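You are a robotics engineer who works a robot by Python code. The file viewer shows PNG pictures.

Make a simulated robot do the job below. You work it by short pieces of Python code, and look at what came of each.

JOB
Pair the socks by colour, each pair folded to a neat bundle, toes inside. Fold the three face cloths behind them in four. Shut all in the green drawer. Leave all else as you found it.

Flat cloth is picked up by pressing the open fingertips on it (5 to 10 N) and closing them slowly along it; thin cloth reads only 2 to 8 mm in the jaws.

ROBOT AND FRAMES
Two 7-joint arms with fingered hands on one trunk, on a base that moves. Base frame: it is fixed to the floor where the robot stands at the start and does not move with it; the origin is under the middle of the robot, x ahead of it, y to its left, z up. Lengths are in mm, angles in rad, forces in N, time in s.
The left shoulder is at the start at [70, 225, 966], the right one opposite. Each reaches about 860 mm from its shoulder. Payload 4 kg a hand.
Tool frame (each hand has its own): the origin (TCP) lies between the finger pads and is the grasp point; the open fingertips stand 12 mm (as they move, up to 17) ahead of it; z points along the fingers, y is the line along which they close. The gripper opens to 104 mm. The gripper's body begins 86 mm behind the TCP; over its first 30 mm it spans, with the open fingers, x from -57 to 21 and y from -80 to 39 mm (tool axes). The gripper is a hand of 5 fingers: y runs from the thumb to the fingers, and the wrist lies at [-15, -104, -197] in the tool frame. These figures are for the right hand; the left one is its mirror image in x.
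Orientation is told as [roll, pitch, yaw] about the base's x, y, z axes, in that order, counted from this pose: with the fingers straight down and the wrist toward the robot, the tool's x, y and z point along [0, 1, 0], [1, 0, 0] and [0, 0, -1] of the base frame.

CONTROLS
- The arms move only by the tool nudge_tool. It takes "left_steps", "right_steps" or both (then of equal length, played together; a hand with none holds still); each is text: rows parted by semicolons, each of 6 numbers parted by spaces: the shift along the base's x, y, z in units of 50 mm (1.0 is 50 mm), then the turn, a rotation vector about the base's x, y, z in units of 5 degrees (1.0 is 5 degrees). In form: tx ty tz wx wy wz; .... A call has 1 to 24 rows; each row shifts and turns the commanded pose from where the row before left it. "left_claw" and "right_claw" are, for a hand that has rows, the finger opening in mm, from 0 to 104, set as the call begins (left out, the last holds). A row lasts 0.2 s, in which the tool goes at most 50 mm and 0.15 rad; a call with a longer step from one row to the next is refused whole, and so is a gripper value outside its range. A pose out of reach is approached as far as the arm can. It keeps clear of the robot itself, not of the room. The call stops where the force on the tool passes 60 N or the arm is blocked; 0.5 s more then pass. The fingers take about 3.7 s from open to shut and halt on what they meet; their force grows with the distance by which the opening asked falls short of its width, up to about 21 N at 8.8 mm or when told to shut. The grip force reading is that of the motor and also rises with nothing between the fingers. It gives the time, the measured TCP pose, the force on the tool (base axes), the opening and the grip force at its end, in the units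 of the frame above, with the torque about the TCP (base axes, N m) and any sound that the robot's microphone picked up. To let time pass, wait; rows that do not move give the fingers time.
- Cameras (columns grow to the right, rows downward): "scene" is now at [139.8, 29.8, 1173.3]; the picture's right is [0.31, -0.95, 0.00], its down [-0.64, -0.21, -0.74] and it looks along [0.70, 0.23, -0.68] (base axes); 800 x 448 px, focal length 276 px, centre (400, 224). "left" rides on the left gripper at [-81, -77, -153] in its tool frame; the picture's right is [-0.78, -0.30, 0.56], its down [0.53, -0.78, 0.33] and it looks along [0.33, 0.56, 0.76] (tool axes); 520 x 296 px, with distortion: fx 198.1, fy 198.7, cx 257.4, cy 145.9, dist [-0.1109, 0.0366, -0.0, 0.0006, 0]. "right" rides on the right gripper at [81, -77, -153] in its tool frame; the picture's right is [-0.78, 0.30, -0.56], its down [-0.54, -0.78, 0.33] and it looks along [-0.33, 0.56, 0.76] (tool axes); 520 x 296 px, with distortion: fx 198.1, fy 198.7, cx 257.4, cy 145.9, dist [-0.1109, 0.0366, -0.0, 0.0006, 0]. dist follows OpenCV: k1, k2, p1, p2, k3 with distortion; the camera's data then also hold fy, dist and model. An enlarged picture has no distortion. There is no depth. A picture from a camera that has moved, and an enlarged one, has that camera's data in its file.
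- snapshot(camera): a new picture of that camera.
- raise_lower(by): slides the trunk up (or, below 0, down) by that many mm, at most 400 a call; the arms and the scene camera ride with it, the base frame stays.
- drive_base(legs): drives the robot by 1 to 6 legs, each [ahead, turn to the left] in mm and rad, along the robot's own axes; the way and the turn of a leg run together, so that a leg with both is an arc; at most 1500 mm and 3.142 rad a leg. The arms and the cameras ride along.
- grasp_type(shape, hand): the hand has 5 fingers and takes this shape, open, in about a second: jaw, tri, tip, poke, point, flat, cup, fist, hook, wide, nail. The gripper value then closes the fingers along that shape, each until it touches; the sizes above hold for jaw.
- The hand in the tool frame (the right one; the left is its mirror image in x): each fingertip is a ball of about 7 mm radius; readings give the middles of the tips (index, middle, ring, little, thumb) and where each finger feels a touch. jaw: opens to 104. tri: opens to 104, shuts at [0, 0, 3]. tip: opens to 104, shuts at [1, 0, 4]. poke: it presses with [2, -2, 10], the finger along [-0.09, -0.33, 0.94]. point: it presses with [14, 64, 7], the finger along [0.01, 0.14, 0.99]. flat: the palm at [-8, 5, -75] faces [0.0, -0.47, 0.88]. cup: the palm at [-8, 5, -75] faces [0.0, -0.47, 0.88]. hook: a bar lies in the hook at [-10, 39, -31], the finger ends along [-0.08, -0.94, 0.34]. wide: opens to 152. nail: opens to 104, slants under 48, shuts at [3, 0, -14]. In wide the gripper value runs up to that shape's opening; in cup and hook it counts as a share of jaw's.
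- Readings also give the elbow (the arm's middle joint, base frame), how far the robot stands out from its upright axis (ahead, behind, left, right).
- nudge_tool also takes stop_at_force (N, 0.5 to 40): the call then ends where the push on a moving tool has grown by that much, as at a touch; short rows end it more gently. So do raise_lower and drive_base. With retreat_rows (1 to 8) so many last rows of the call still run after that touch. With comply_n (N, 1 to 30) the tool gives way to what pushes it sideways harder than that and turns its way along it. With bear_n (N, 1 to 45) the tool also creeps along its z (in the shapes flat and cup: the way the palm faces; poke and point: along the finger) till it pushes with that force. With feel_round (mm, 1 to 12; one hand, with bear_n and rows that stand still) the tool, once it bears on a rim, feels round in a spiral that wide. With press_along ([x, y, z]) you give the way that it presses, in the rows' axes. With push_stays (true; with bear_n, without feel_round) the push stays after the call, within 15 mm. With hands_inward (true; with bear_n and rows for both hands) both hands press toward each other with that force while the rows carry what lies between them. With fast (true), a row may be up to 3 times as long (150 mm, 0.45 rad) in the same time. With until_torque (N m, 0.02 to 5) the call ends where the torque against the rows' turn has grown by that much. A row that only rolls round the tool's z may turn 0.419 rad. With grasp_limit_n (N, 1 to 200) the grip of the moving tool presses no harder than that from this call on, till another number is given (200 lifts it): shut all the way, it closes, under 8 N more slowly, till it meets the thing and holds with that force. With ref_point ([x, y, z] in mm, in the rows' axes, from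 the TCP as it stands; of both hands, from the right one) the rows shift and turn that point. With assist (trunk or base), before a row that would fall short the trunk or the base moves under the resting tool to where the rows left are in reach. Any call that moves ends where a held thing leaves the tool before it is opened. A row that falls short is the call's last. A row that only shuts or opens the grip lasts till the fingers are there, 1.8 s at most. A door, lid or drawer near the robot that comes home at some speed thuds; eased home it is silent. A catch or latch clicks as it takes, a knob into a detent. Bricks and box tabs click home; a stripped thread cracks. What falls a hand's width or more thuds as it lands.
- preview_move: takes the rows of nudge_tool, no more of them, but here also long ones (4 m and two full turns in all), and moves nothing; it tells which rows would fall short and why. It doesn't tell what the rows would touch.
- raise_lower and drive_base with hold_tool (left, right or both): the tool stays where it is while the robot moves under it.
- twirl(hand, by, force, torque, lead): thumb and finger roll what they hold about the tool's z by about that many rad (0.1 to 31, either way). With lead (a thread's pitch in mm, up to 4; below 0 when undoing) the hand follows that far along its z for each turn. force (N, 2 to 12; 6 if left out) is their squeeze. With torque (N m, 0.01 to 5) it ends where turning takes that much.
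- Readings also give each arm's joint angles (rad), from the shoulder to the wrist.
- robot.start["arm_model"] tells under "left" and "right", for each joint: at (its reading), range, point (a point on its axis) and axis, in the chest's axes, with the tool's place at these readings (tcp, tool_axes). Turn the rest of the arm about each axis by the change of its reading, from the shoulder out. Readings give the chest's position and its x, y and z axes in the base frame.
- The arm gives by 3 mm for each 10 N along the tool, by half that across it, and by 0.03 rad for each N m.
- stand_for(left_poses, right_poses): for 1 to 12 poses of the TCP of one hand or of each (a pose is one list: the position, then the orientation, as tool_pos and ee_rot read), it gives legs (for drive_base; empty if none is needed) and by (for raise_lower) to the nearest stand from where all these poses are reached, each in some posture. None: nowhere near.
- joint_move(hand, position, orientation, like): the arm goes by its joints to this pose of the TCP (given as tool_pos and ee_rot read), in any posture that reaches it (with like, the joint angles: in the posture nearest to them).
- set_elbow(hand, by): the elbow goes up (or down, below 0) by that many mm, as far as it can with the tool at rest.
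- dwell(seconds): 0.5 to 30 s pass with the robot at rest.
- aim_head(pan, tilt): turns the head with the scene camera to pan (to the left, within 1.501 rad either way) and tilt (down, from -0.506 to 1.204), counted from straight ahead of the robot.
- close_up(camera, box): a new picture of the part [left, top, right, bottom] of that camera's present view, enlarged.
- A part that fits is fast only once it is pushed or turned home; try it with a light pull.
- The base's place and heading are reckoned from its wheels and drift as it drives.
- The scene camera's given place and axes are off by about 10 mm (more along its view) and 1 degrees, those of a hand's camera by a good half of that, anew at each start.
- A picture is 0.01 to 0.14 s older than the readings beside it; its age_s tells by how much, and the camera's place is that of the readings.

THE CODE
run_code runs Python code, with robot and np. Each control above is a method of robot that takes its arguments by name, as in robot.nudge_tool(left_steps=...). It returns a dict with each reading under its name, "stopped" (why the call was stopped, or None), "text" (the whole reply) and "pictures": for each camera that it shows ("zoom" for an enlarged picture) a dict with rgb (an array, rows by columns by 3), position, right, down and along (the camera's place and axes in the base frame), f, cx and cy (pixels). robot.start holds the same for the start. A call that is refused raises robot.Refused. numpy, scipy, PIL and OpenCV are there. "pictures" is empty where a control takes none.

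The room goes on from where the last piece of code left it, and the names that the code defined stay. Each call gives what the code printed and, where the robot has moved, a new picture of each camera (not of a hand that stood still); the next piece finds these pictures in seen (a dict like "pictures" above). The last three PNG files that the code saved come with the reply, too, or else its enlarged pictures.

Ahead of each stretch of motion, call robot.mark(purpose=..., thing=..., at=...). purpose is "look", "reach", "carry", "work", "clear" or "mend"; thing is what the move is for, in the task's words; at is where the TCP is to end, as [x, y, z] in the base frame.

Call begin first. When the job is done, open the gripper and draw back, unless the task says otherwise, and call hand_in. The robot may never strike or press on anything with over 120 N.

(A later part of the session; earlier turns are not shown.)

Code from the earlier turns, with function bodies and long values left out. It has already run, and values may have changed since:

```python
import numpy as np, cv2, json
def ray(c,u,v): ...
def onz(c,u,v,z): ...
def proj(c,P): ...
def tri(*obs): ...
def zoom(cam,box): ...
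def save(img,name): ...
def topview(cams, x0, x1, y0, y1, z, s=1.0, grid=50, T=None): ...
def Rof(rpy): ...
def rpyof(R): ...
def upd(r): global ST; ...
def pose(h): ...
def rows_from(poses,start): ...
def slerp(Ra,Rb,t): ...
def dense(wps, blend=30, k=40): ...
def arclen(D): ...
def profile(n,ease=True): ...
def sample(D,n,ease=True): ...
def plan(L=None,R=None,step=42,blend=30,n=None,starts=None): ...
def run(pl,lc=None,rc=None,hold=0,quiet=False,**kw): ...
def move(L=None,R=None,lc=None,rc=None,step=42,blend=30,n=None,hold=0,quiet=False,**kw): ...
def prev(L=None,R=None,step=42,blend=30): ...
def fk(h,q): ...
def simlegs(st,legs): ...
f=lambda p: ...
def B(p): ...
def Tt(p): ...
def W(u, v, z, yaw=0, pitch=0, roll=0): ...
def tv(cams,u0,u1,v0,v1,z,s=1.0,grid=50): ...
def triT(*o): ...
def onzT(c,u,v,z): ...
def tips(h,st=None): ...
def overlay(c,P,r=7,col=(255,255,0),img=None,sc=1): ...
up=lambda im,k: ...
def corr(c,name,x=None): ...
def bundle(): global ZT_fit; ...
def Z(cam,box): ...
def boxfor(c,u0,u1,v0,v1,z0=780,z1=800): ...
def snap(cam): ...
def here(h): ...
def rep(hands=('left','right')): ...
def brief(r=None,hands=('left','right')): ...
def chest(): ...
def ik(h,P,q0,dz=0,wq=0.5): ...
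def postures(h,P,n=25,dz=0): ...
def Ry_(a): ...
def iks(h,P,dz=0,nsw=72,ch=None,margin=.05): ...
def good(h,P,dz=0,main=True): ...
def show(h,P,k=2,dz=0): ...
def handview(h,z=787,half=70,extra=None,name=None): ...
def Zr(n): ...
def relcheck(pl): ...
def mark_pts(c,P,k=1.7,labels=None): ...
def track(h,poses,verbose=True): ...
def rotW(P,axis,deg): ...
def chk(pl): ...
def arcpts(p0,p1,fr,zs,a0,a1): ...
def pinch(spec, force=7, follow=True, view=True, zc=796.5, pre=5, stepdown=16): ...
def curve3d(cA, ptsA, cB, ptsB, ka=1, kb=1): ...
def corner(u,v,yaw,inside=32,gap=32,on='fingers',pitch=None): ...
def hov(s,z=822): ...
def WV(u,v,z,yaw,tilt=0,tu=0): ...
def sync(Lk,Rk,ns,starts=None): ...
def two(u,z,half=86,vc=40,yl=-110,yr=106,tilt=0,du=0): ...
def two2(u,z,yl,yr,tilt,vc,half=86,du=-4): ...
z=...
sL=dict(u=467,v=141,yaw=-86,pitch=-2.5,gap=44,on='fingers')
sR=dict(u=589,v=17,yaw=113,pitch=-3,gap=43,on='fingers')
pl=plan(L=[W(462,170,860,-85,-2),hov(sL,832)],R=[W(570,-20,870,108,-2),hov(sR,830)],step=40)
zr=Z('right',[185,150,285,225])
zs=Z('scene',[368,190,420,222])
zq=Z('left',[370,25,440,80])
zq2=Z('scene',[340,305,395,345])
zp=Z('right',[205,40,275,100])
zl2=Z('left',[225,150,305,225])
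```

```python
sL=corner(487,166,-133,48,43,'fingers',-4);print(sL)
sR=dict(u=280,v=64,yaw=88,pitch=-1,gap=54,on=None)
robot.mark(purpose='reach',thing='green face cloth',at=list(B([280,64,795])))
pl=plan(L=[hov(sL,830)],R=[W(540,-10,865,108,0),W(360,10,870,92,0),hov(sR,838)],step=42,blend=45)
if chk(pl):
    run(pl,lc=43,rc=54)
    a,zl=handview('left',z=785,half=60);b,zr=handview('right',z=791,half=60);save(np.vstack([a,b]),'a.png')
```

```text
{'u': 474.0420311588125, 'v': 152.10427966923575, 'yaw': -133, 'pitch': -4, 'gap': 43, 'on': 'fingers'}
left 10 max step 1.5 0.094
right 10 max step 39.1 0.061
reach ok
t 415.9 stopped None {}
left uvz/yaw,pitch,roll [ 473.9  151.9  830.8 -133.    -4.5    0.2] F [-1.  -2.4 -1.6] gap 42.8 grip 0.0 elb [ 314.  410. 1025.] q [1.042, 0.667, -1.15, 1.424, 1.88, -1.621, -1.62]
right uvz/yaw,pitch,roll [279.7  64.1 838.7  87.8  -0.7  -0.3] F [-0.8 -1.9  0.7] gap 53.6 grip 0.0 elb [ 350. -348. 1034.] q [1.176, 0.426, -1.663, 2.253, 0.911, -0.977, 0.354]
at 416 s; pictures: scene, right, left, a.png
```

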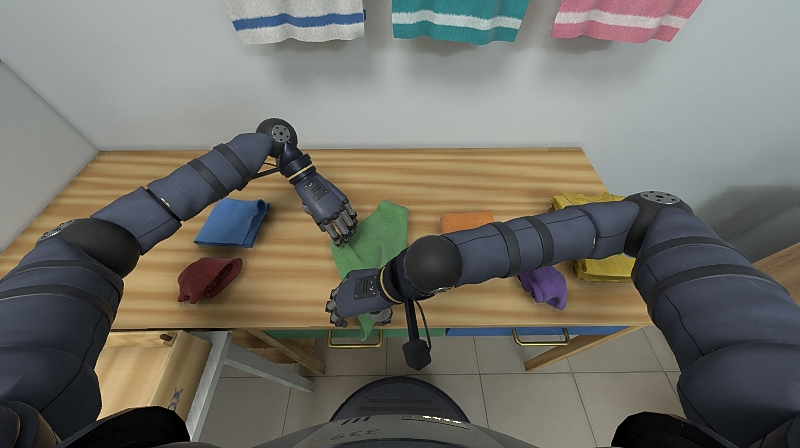

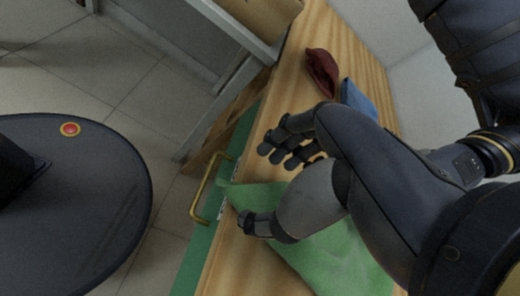

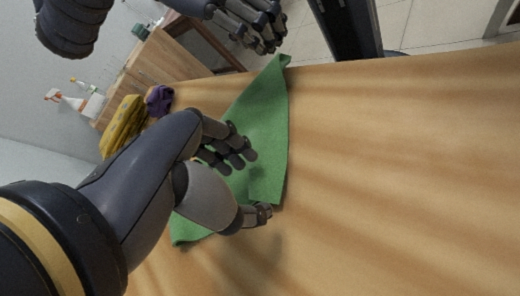

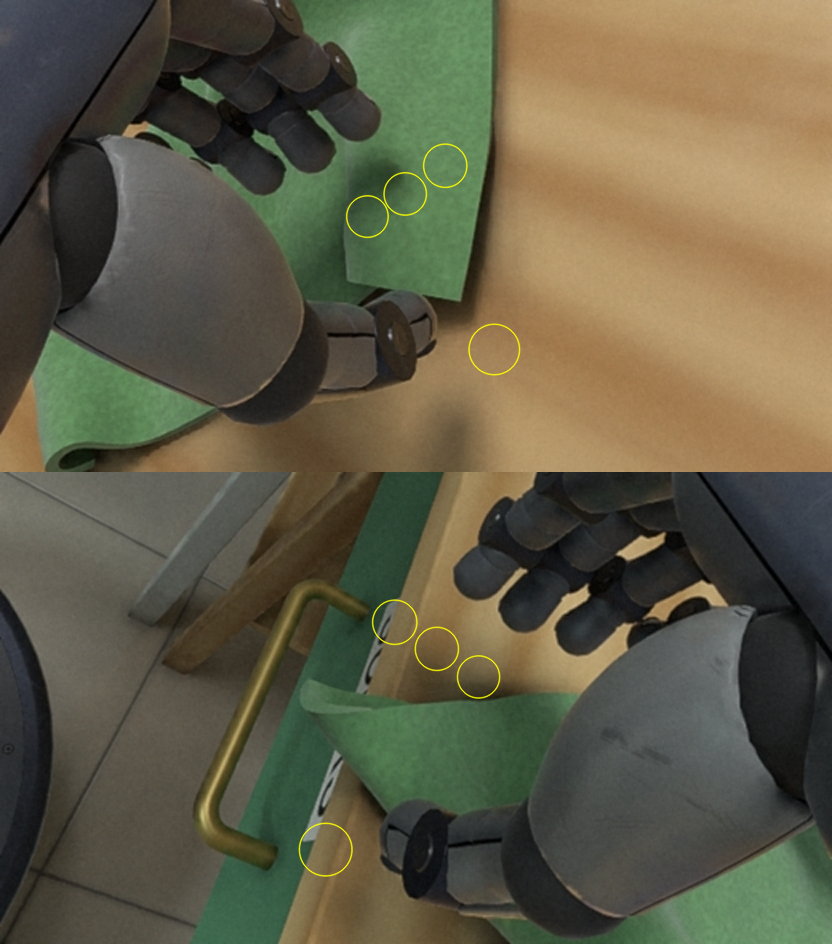

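```python
sL.update(u=473,v=149.5)
move(L=[hov(sL,800)],R=[W(281,63,796,88,-1)],step=16,quiet=True)
r=upd(robot.nudge_tool(right_steps=Zr(10),right_claw=0));brief(r,['right'])
t=np.array(r['right_fingertips']);print(t.tolist(),np.linalg.norm(t[0]-t[4]).round(1),np.linalg.norm(t[1]-t[4]).round(1))
pinch({'left':sL},force=8,zc=796.5,pre=4)
b,zr=handview('right',z=791,half=50);save(b,'b.png')
```

```text
t 421.7 stopped None {}
right uvz/yaw,pitch,roll [281.5  62.7 796.2  87.9  -1.2  -0.3] F [-1.8 -1.7  2.5] gap 0.0 grip 20.3 elb [ 338. -353. 1014.] q [1.107, 0.442, -1.733, 2.185, 0.822, -0.89, 0.314]
[[7.2, 6.4, 5.6], [-14.1, 3.5, 5.2], [-28.3, 0.5, 0.0], [-43.0, 1.6, -12.1], [0.0, -7.7, 3.2]] 16.0 18.1
t 423.4 stopped None {}
left uvz/yaw,pitch,roll [ 473.1  148.3  794.1 -133.5   -3.9    0.5] F [-0.7 -2.   7.4] gap 42.8 grip 0.0 elb [ 311.  403. 1010.] q [0.993, 0.637, -1.169, 1.375, 1.829, -1.58, -1.679]
t 425.7 stopped None {}
left uvz/yaw,pitch,roll [ 459.6  134.1  794.4 -133.5   -3.7    0.4] F [-1.1 -0.9  7.3] gap 0.0 grip 21.1 elb [ 309.  403. 1006.] q [0.977, 0.639, -1.171, 1.442, 1.817, -1.552, -1.625]
left [[-7.2, 4.6, 4.9], [11.4, 8.2, 1.8], [27.9, 0.9, -0.2], [41.8, 3.1, -12.3], [-0.1, -9.8, 4.4]] idx-thumb 16.1 mid-thumb 21.5
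at 426 s; pictures: scene, right, left, a.png, b.png
```

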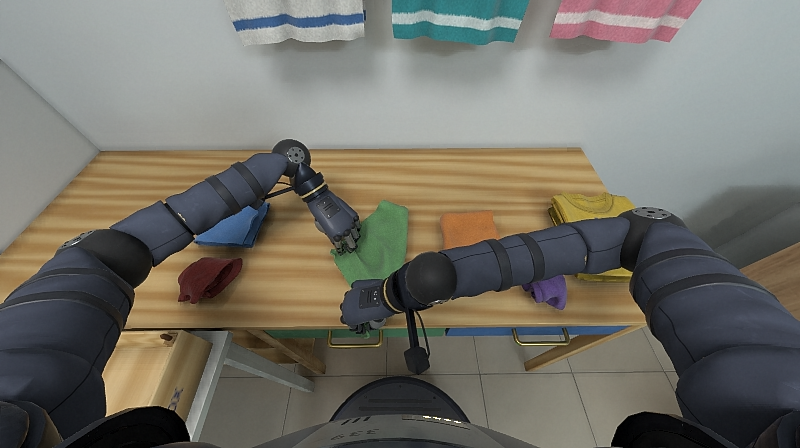

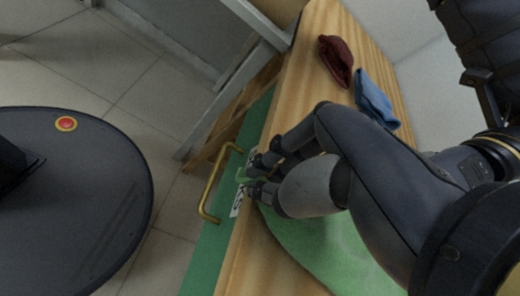

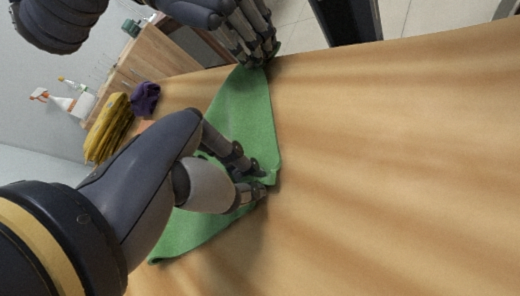

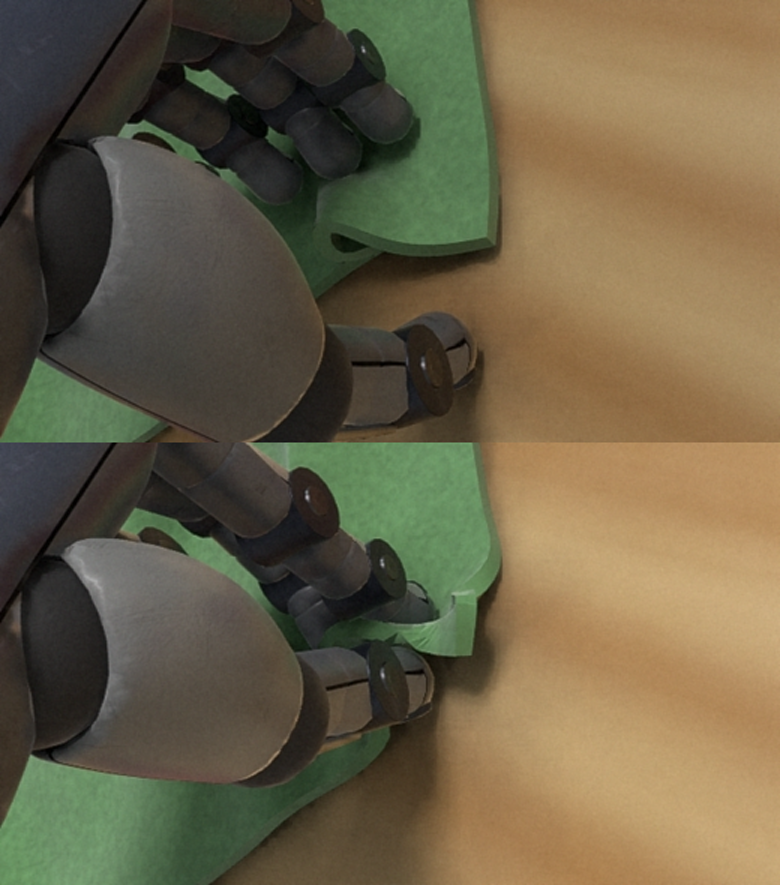

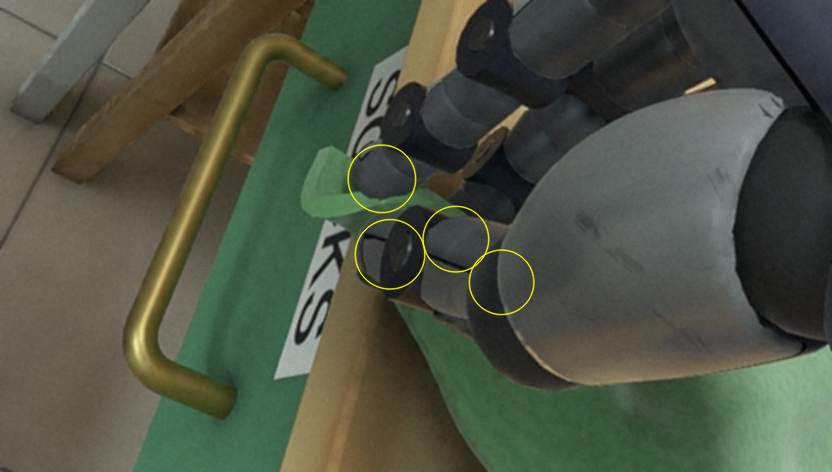

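```python
robot.mark(purpose='carry',thing='green face cloth',at=list(B([372,-55,1090])))
Lk=[W(455,142,870,-122,0),W(415,153,990,-92,0),W(372,152,1090,-68,0)]
Rk=[W(290,48,870,93,0),W(332,-20,990,106,0),W(372,-56,1090,118,0)]
pl=sync(Lk,Rk,[3,5,5])
if chk(pl):
    run(pl,hold=4)
    c=snap('scene');z=Z('scene',boxfor(c,330,420,-130,230,790,1120));save(up(z['rgb'],1.4),'a.png')
```

```text
left 13 max step 31.2 0.113
right 13 max step 30.9 0.055
reach ok
t 429.3 stopped None {}
left uvz/yaw,pitch,roll [ 371.6  151.2 1087.   -67.6   -0.3   -0.4] F [  0.8 -10.    0.7] gap 0.0 grip 21.1 elb [ 240.  509. 1140.] q [1.415, 1.1, -0.876, 2.276, 1.864, -1.382, 0.061]
right uvz/yaw,pitch,roll [ 371.3  -54.  1090.6  119.2   -0.2    0.4] F [-2.4  8.2 -0.9] gap 0.0 grip 20.6 elb [ 339. -412. 1182.] q [1.656, 0.644, -1.241, 1.906, 2.22, -1.433, -0.738]
at 430 s; pictures: scene, right, left, a.png
```

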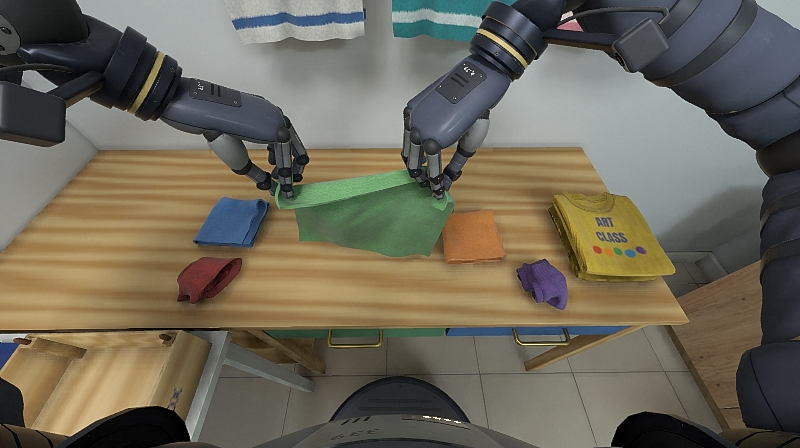

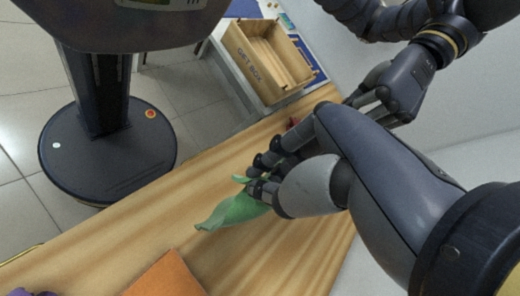

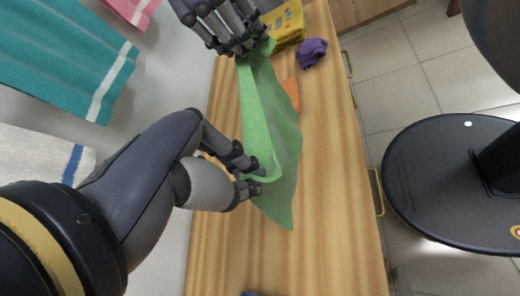

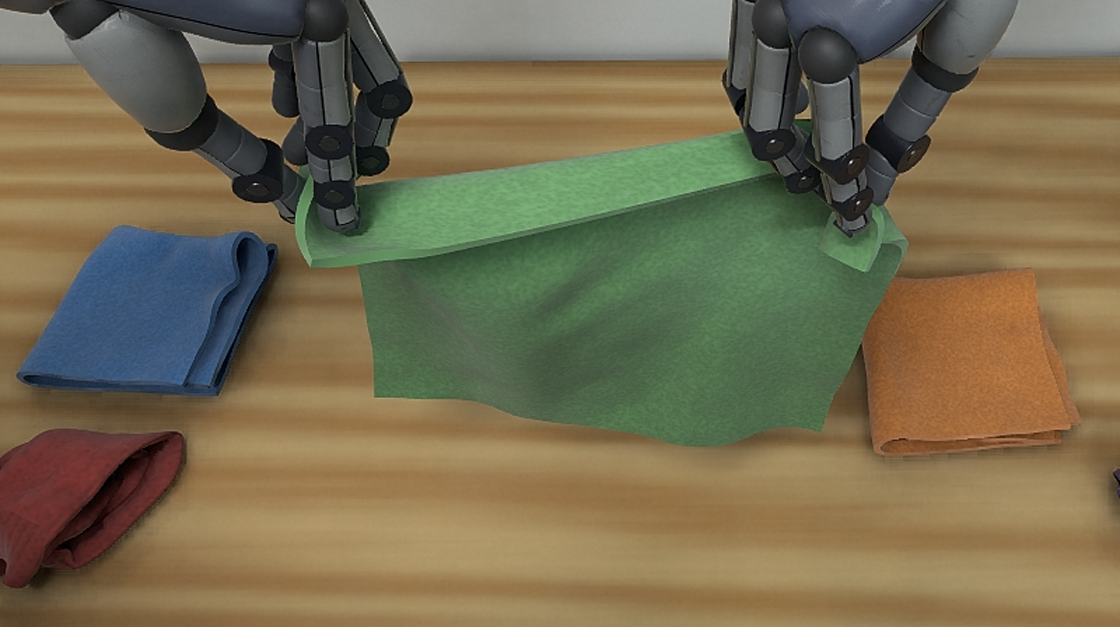

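```python
zl=Z('left',[190,0,320,100]);zs=Z('scene',[385,145,470,220]);save(np.vstack([up(zl['rgb'],2),up(zs['rgb'],1.3)]),'a.png')
zl2=Z('left',[215,130,335,245]);zr=Z('right',[175,140,305,245]);save(np.vstack([up(zl2['rgb'],2),up(zr['rgb'],2)]),'b.png')
zs2=Z('scene',[285,195,460,270]);save(up(zs2['rgb'],1.3),'c.png')
```

```text
at 432 s; pictures: a.png, b.png, c.png
```

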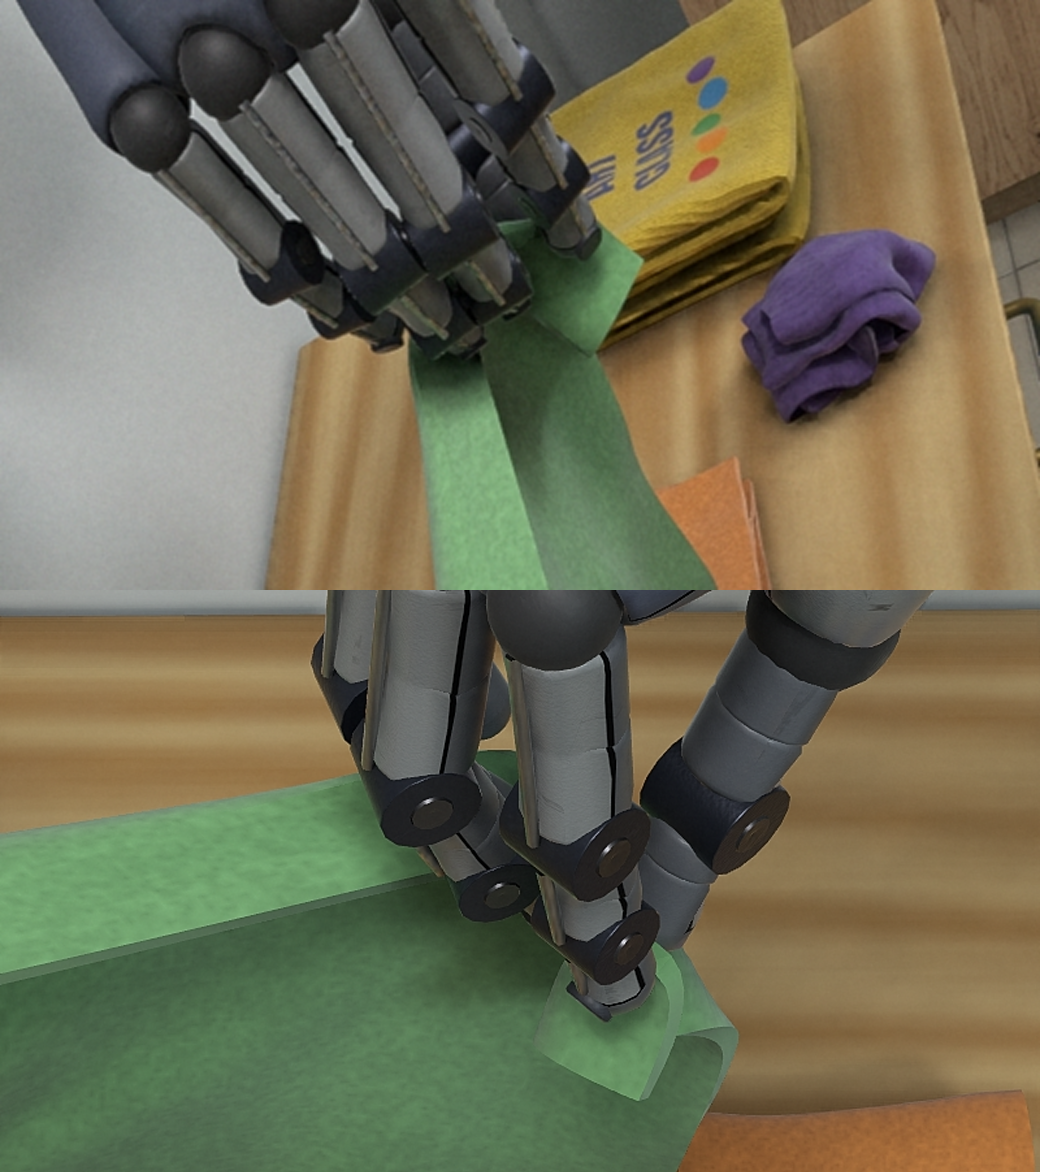

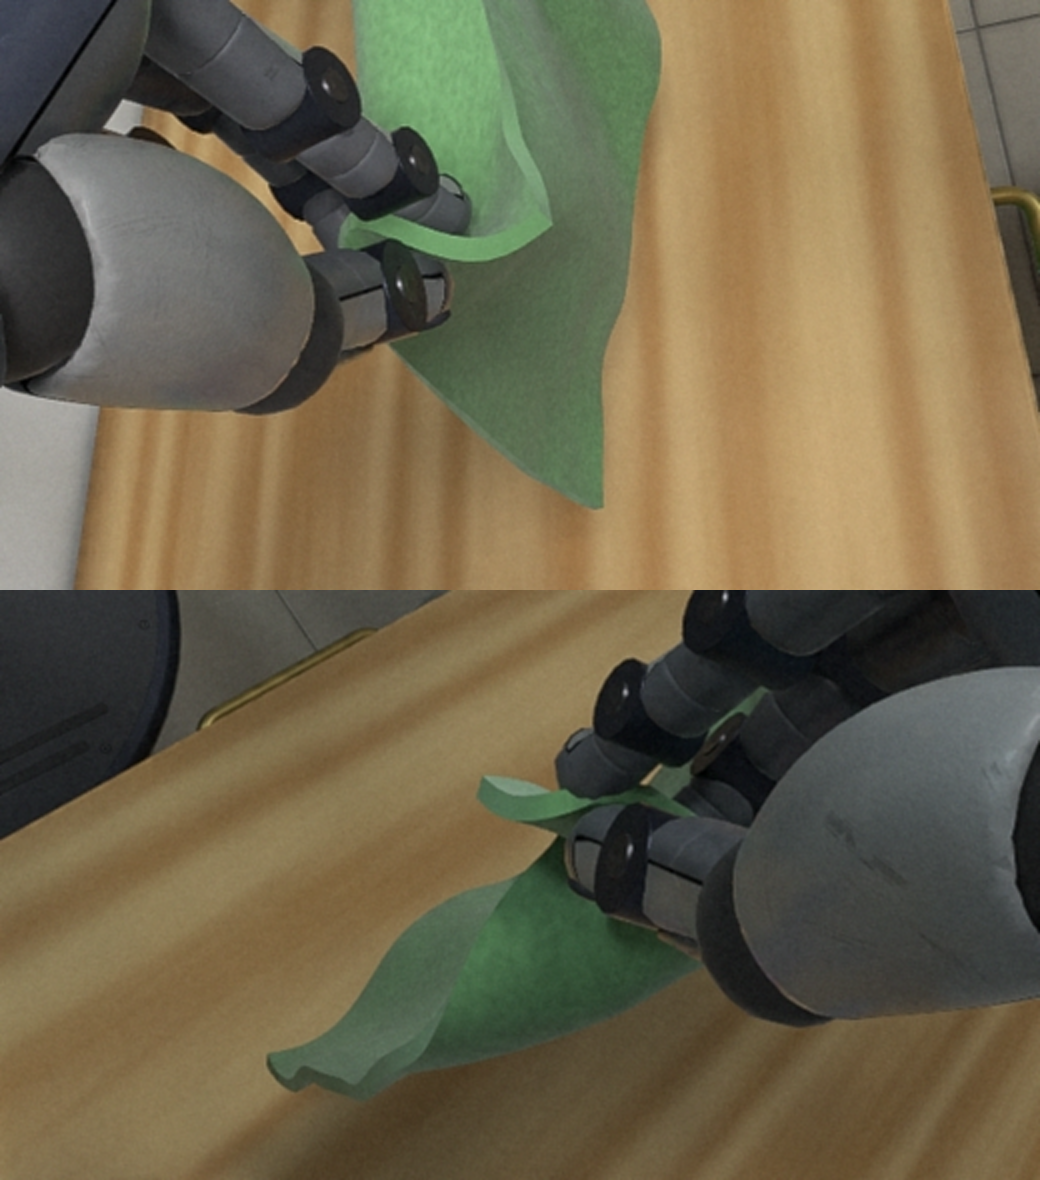

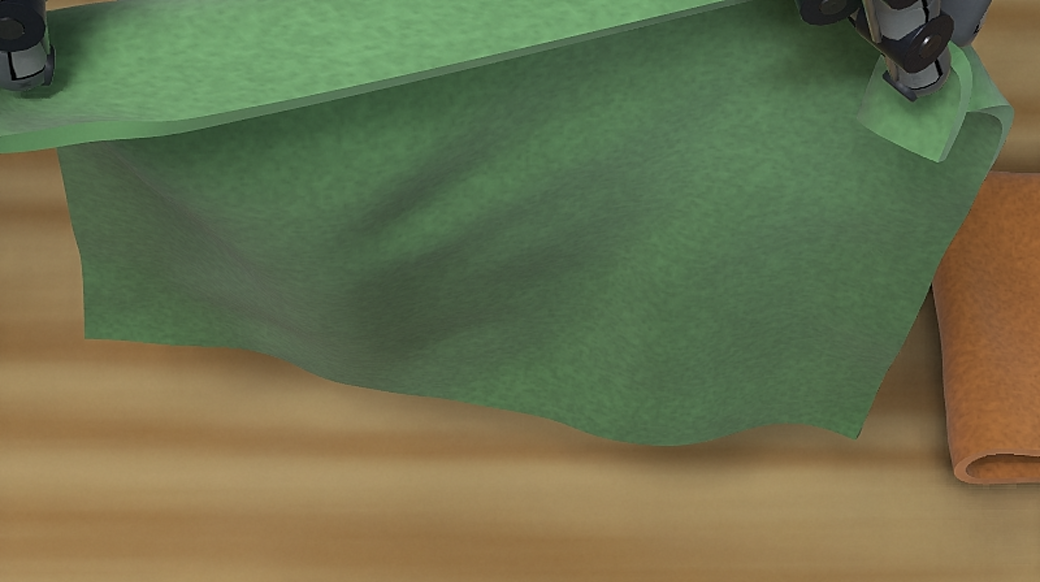

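```python
print(triT((zs2,85/1.3,338/1.3),(zl2,601/2,508/2)));print(triT((zs2,858/1.3,437/1.3),(zr,269/2,(1057-590)/2)))
P=curve3d(zs2,[(250,349),(340,383),(500,410)],zl2,[(601,508),(603,370),(628,280),(637,160),(660,60),(645,0)],1.3,2)
print(triT((zs2,660/1.3,445/1.3),(zr,420/2,(915-590)/2)))
print('P corner',triT((z,311/1.4,267/1.4),(zl2,551/2,226/2)),'Q corner',triT((zs,642/1.3,(1100-590)/1.3),(zl,642/2,262/2)))
```

```text
(array([422.1, 195.1, 888.2]), [1.8, 1.8])
(array([403.5, -62.2, 849.2]), [0.4, 0.4])
[433.9 149.3 859. ] [0.0, 0.0] at 0.88
[470.8 136.3 774.2] [0.1, 0.1] at 0.93
[432.2  65.3 818.7] [0.0, 0.0] at 2.6
(array([396.3,   5.9, 857.2]), [0.2, 0.2])
P corner (array([ 343.8,  146.7, 1081.9]), [1.5, 1.5]) Q corner (array([ 355.9,  -58.7, 1062.7]), [1.3, 1.3])
at 432 s; pictures: none, as the robot has not moved
```

```python
def two3(u,z,du,dz,vc=63,half=94,yl=-70,yr=116,tl=0,tr=0):
    return WV(u+du/2,vc+half,z+dz/2,yl,tl),WV(u-du/2,vc-half,z-dz/2,yr,tr)
K=[two3(318,1035,0,-32),two3(325,996,0,-32),two3(402,989,0,-32),two3(462,951,-10,-28),two3(522,898,-20,-22,tr=-8),two3(562,860,-27,-14,tr=-12)]
pl=sync([k[0] for k in K],[k[1] for k in K],[4,2,5,4,4,4])
robot.mark(purpose='work',thing='green face cloth',at=list(B([575,-31,867])))
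if chk(pl):
    run(pl,hold=2)
    c=snap('scene');z=Z('scene',boxfor(c,330,620,-120,220,780,870));save(up(z['rgb'],1.4),'a.png');save(tv([z],320,660,-140,260,785,s=2,grid=50),'b.png')
```

```text
left 23 max step 29.0 0.015
right 23 max step 23.7 0.047
['left hand would fall short: row 5 (row 5: joint 4 at its end (1 is at the shoulder); short by 12.0 mm and 0.0 rad; another posture of the arm reaches the last pose; with assist the robot looks for a place from which the rows are in reach)']
at 432 s; pictures: scene
```

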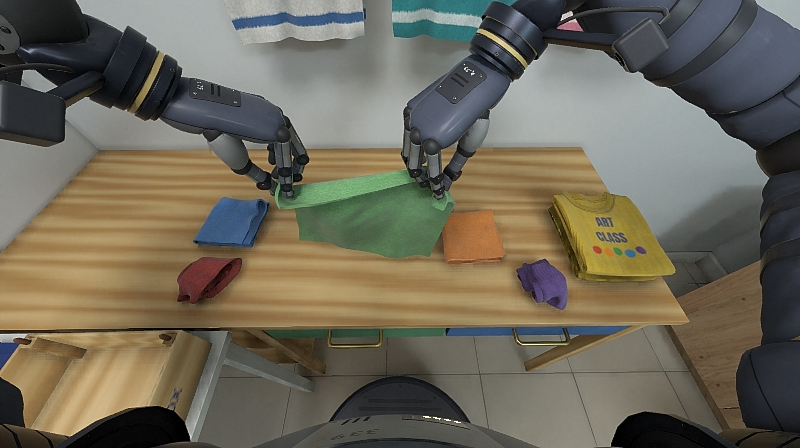

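```python
K=[two3(335,1035,0,-32,yl=-78),two3(340,996,0,-32,yl=-78),two3(412,989,0,-32,yl=-76),two3(472,951,-10,-28,yl=-74),two3(532,898,-20,-22,yl=-72,tr=-8),two3(570,860,-27,-14,tr=-12)]
pl=sync([k[0] for k in K],[k[1] for k in K],[3,2,5,4,4,4])
if chk(pl):
    run(pl,hold=2)
    c=snap('scene');z=Z('scene',boxfor(c,330,620,-120,220,780,870));save(up(z['rgb'],1.4),'a.png');save(tv([z],320,660,-140,260,785,s=2,grid=50),'b.png')
```

```text
left 22 max step 33.3 0.087
right 22 max step 25.8 0.047
reach ok
t 436.9 stopped None {}
left uvz/yaw,pitch,roll [557.7 156.5 854.6 -70.2  -0.3   0.1] F [ 1.1 -5.9  0.7] gap 0.0 grip 21.2 elb [ 288.  447. 1035.] q [1.025, 0.803, -1.089, 1.599, 1.55, -1.089, -0.595]
right uvz/yaw,pitch,roll [583.2 -30.5 866.6 115.3   5.  -10.6] F [-3.1  3.6 -1.2] gap 0.0 grip 21.6 elb [ 373. -329. 1082.] q [1.333, 0.367, -1.417, 1.204, 1.831, -1.22, -1.365]
at 437 s; pictures: scene, right, left, a.png, b.png
```

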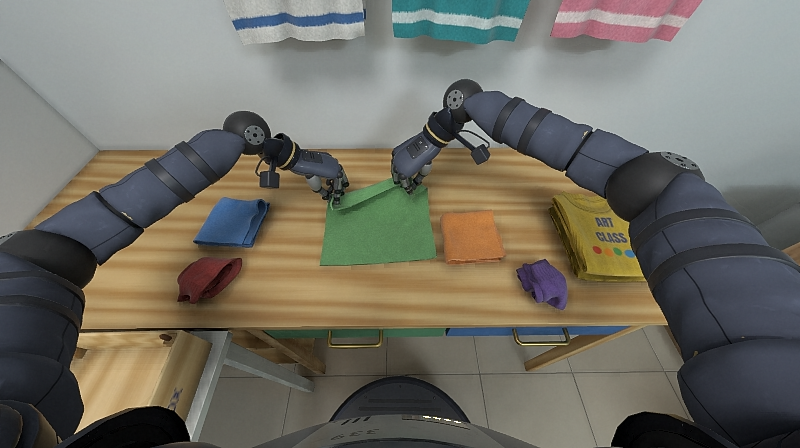

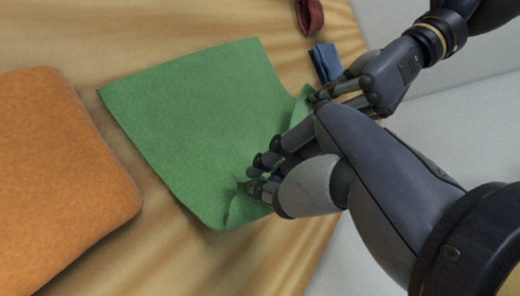

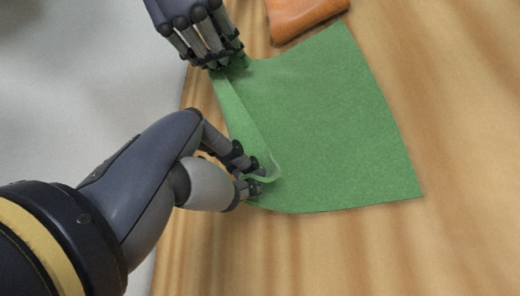

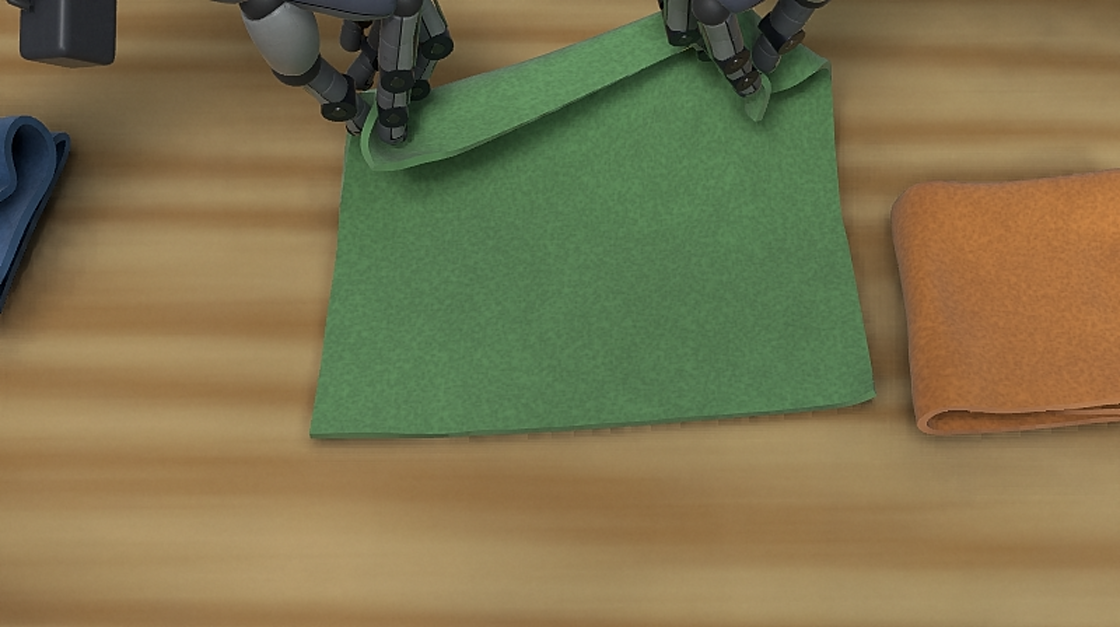

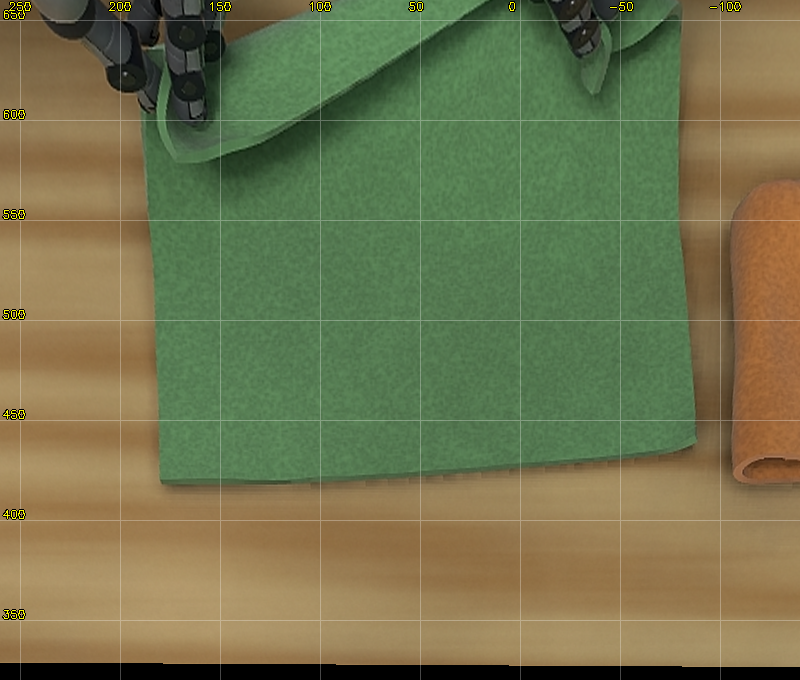

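```python
Lk=[WV(530,155,850,-72,-5),WV(503,153,834,-74,-10),WV(492,152,816,-75,-12)]
Rk=[WV(535,-31,865,116,-15),WV(490,-33,848,116,-18),WV(472,-34,822,116,-20)]
pl=sync(Lk,Rk,[3,3,2])
robot.mark(purpose='work',thing='green face cloth',at=list(B([465,-34,818])))
if chk(pl):
    run(pl,hold=1)
    c=snap('scene');z=Z('scene',boxfor(c,390,600,-110,200,780,830));save(up(z['rgb'],1.4),'a.png')
    zl=Z('left',[170,90,430,290]);zr=Z('right',[90,90,350,290]);save(np.vstack([up(zl['rgb'],2),up(zr['rgb'],2)]),'b.png')
```

```text
left 8 max step 12.9 0.037
right 8 max step 19.8 0.024
reach ok
t 439.0 stopped None {}
left uvz/yaw,pitch,roll [490.6 153.6 814.  -75.4  -2.4  11.6] F [-1.7 -2.1  0.9] gap 0.0 grip 20.8 elb [ 231.  487. 1030.] q [0.855, 0.984, -1.154, 1.941, 1.3, -0.82, -0.545]
right uvz/yaw,pitch,roll [473.6 -36.3 821.1 114.1   8.9 -18.4] F [0.3 1.1 0.1] gap 0.0 grip 21.0 elb [ 333. -404. 1068.] q [1.264, 0.614, -1.576, 1.819, 1.482, -0.916, -0.991]
at 439 s; pictures: scene, right, left, a.png, b.png
```

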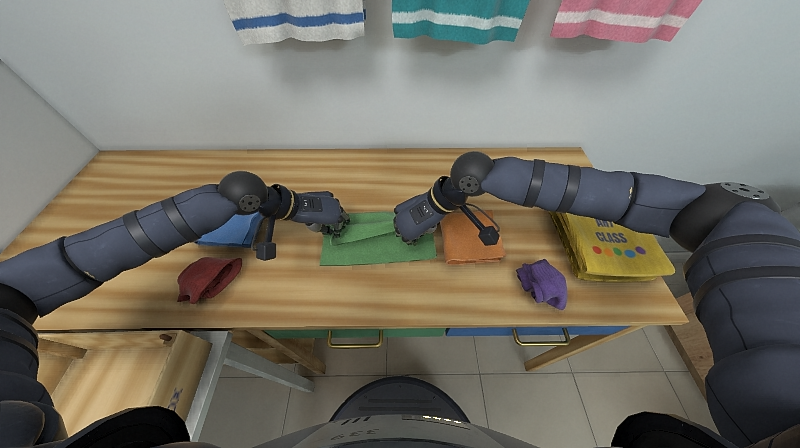

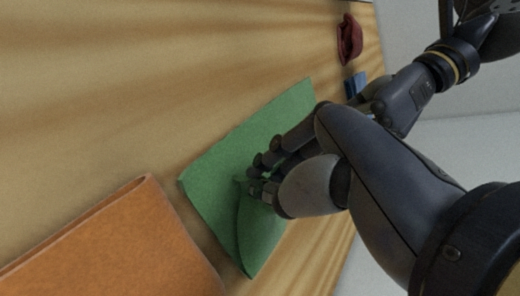

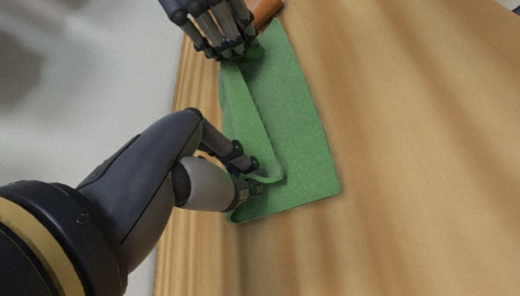

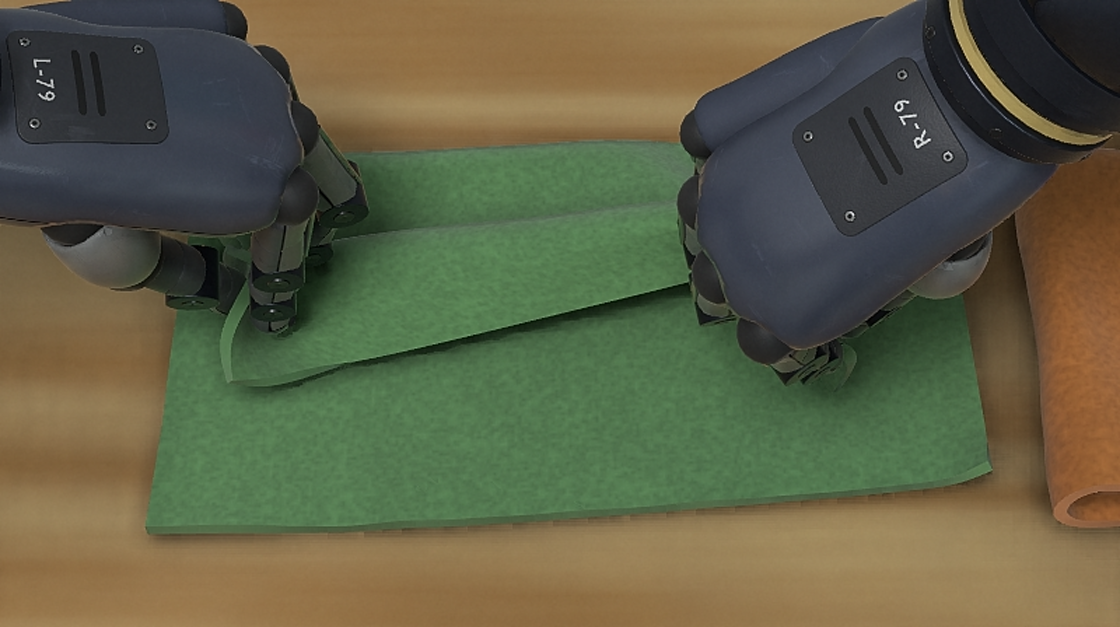

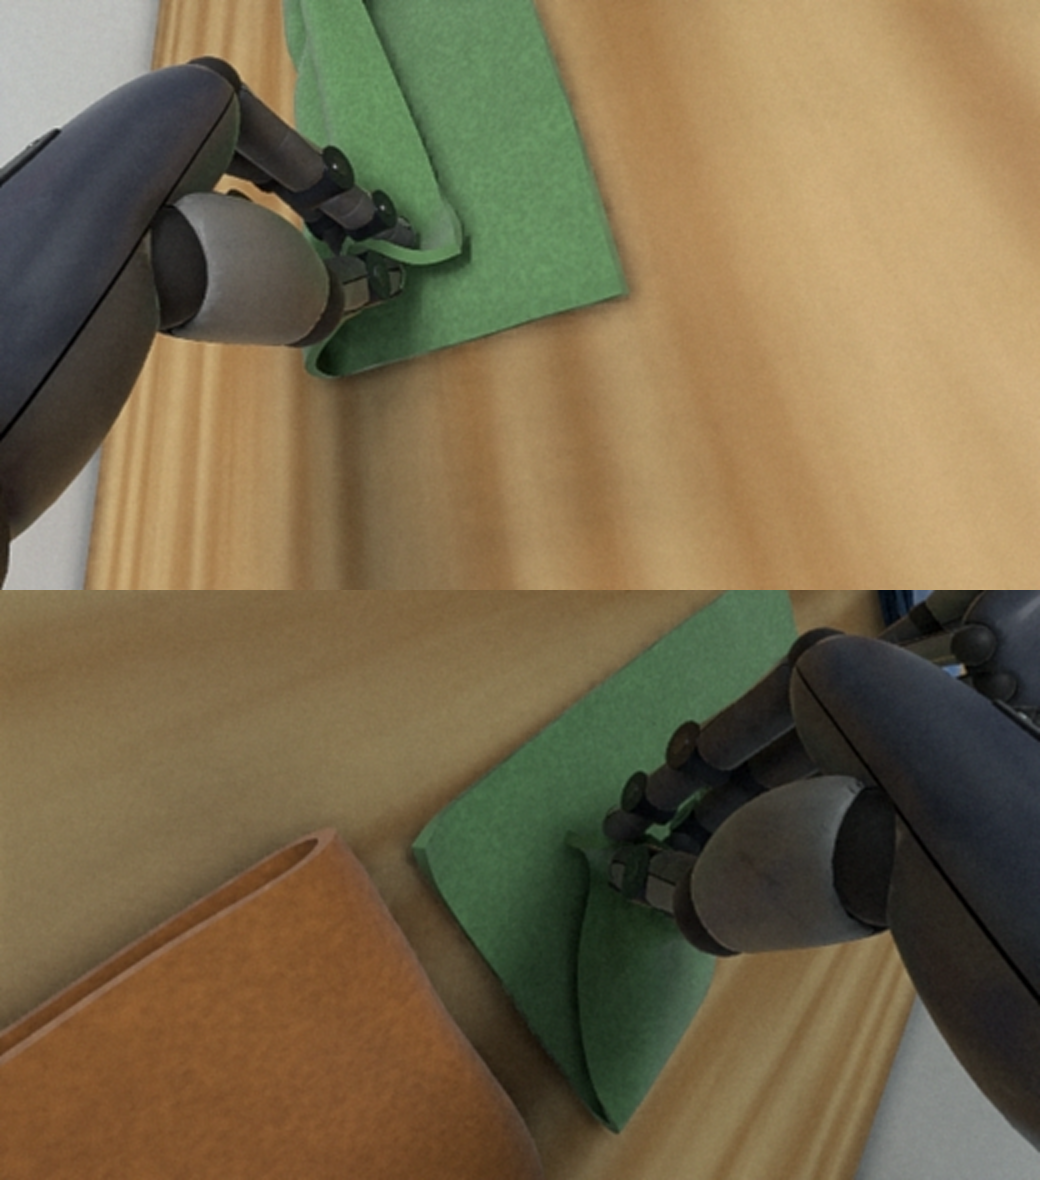

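```python
for zz in (792,798): print(zz,'L',onzT(zl,310/2,370/2,zz),'R',onzT(zr,617/2,(1132-590)/2,zz),'mid',onzT(z,400/1.4,152/1.4,zz+4),onzT(z,620/1.4,141/1.4,zz+4))
print('near',onzT(zl,626/2,292/2,784),onzT(zr,413/2,(848-590)/2,788),onzT(z,147/1.4,528/1.4,785),onzT(z,560/1.4,515/1.4,785),onzT(z,990/1.4,468/1.4,790))
print('hem',[onzT(z,x/1.4,y/1.4,806) for x,y in [(230,382),(400,350),(550,318),(690,285)]],'band back',[onzT(z,x/1.4,y/1.4,810) for x,y in [(340,238),(500,222),(675,203)]])
zs=Z('scene',[325,200,415,250]);save(up(zs['rgb'],1.4),'a.png');zl3=Z('left',[195,40,295,140]);save(up(zl3['rgb'],2),'b.png')
```

```text
792 L [564.4 178.7 792. ] R [578.9 -76.9 792. ] mid [560.9 111.3 796. ] [565.5  34.  796. ]
798 L [556.5 179.8 798. ] R [571.3 -79.3 798. ] mid [556.2 110.1 802. ] [560.8  33.6 802. ]
near [422.6 176.5 784. ] [437.6 -88.1 788. ] [419.5 179.7 785. ] [423.4  49.9 785. ] [436.8 -86.9 790. ]
hem [array([460.3, 155.1, 806. ]), array([472.1, 102.1, 806. ]), array([484.2,  54.4, 806. ]), array([496.9,   8.8, 806. ])] band back [array([513.7, 125.2, 810. ]), array([520. ,  72.4, 810. ]), array([527.7,  13.9, 810. ])]
at 439 s; pictures: a.png, b.png
```

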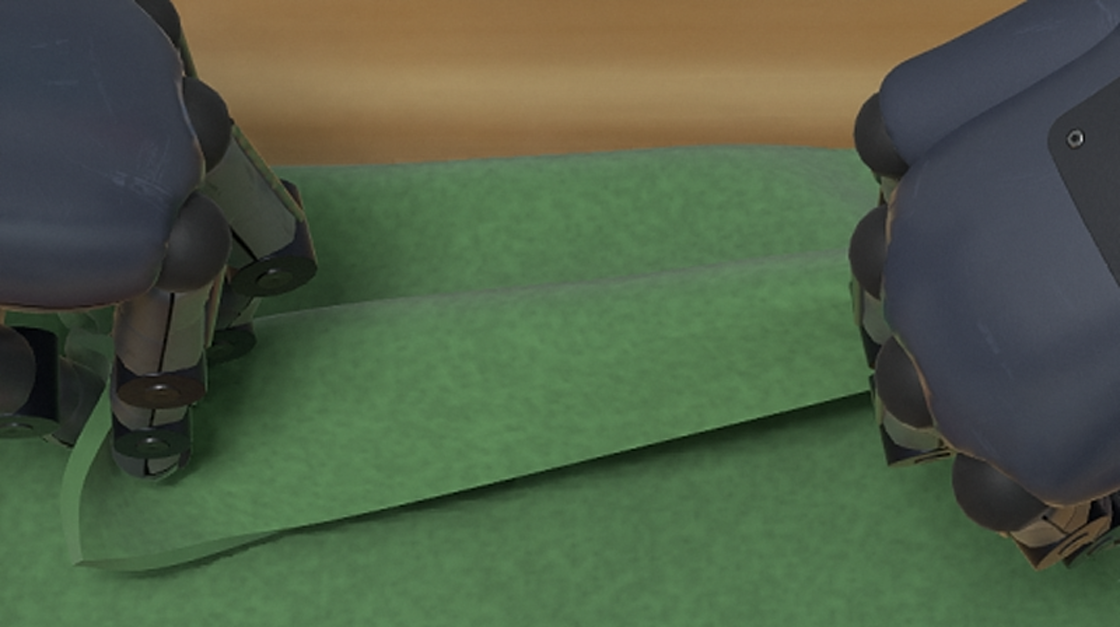

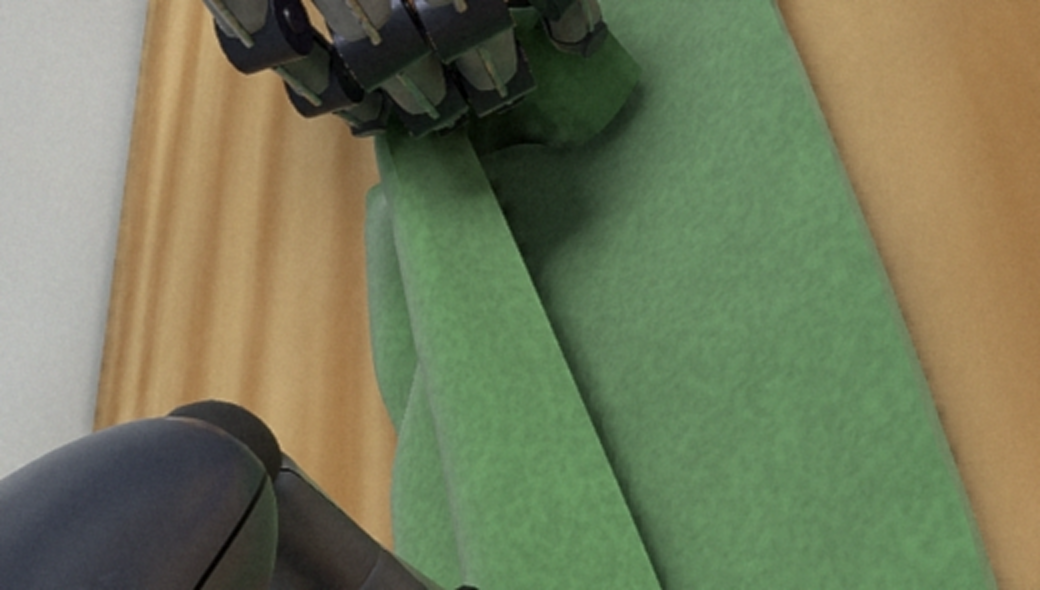

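```python
Lk=[WV(470,154,812,-70,-12)]
Rk=[WV(452,-36,816,145,-20)]
pl=sync(Lk,Rk,[5])
if chk(pl):
    run(pl,hold=1)
    c=snap('scene');z=Z('scene',boxfor(c,390,600,-110,200,780,830));save(up(z['rgb'],1.4),'a.png')
    zl=Z('left',[170,40,430,260]);zr=Z('right',[90,90,350,290]);save(np.vstack([up(zl['rgb'],2),up(zr['rgb'],2)]),'b.png')
```

```text
left 6 max step 5.0 0.022
right 6 max step 5.3 0.123
reach ok
t 440.6 stopped None {}
left uvz/yaw,pitch,roll [470.3 154.9 811.9 -70.3  -3.8  11.2] F [-1.7  0.7  1.8] gap 0.0 grip 20.9 elb [ 213.  497. 1030.] q [0.792, 1.037, -1.143, 2.039, 1.168, -0.771, -0.363]
right uvz/yaw,pitch,roll [452.3 -36.  816.1 142.7  16.4 -12.1] F [-1.2 -0.9 -0.1] gap 0.0 grip 20.8 elb [ 355. -369. 1076.] q [1.312, 0.496, -1.611, 1.733, 1.634, -1.18, -1.424]
at 441 s; pictures: scene, right, left, a.png, b.png
```

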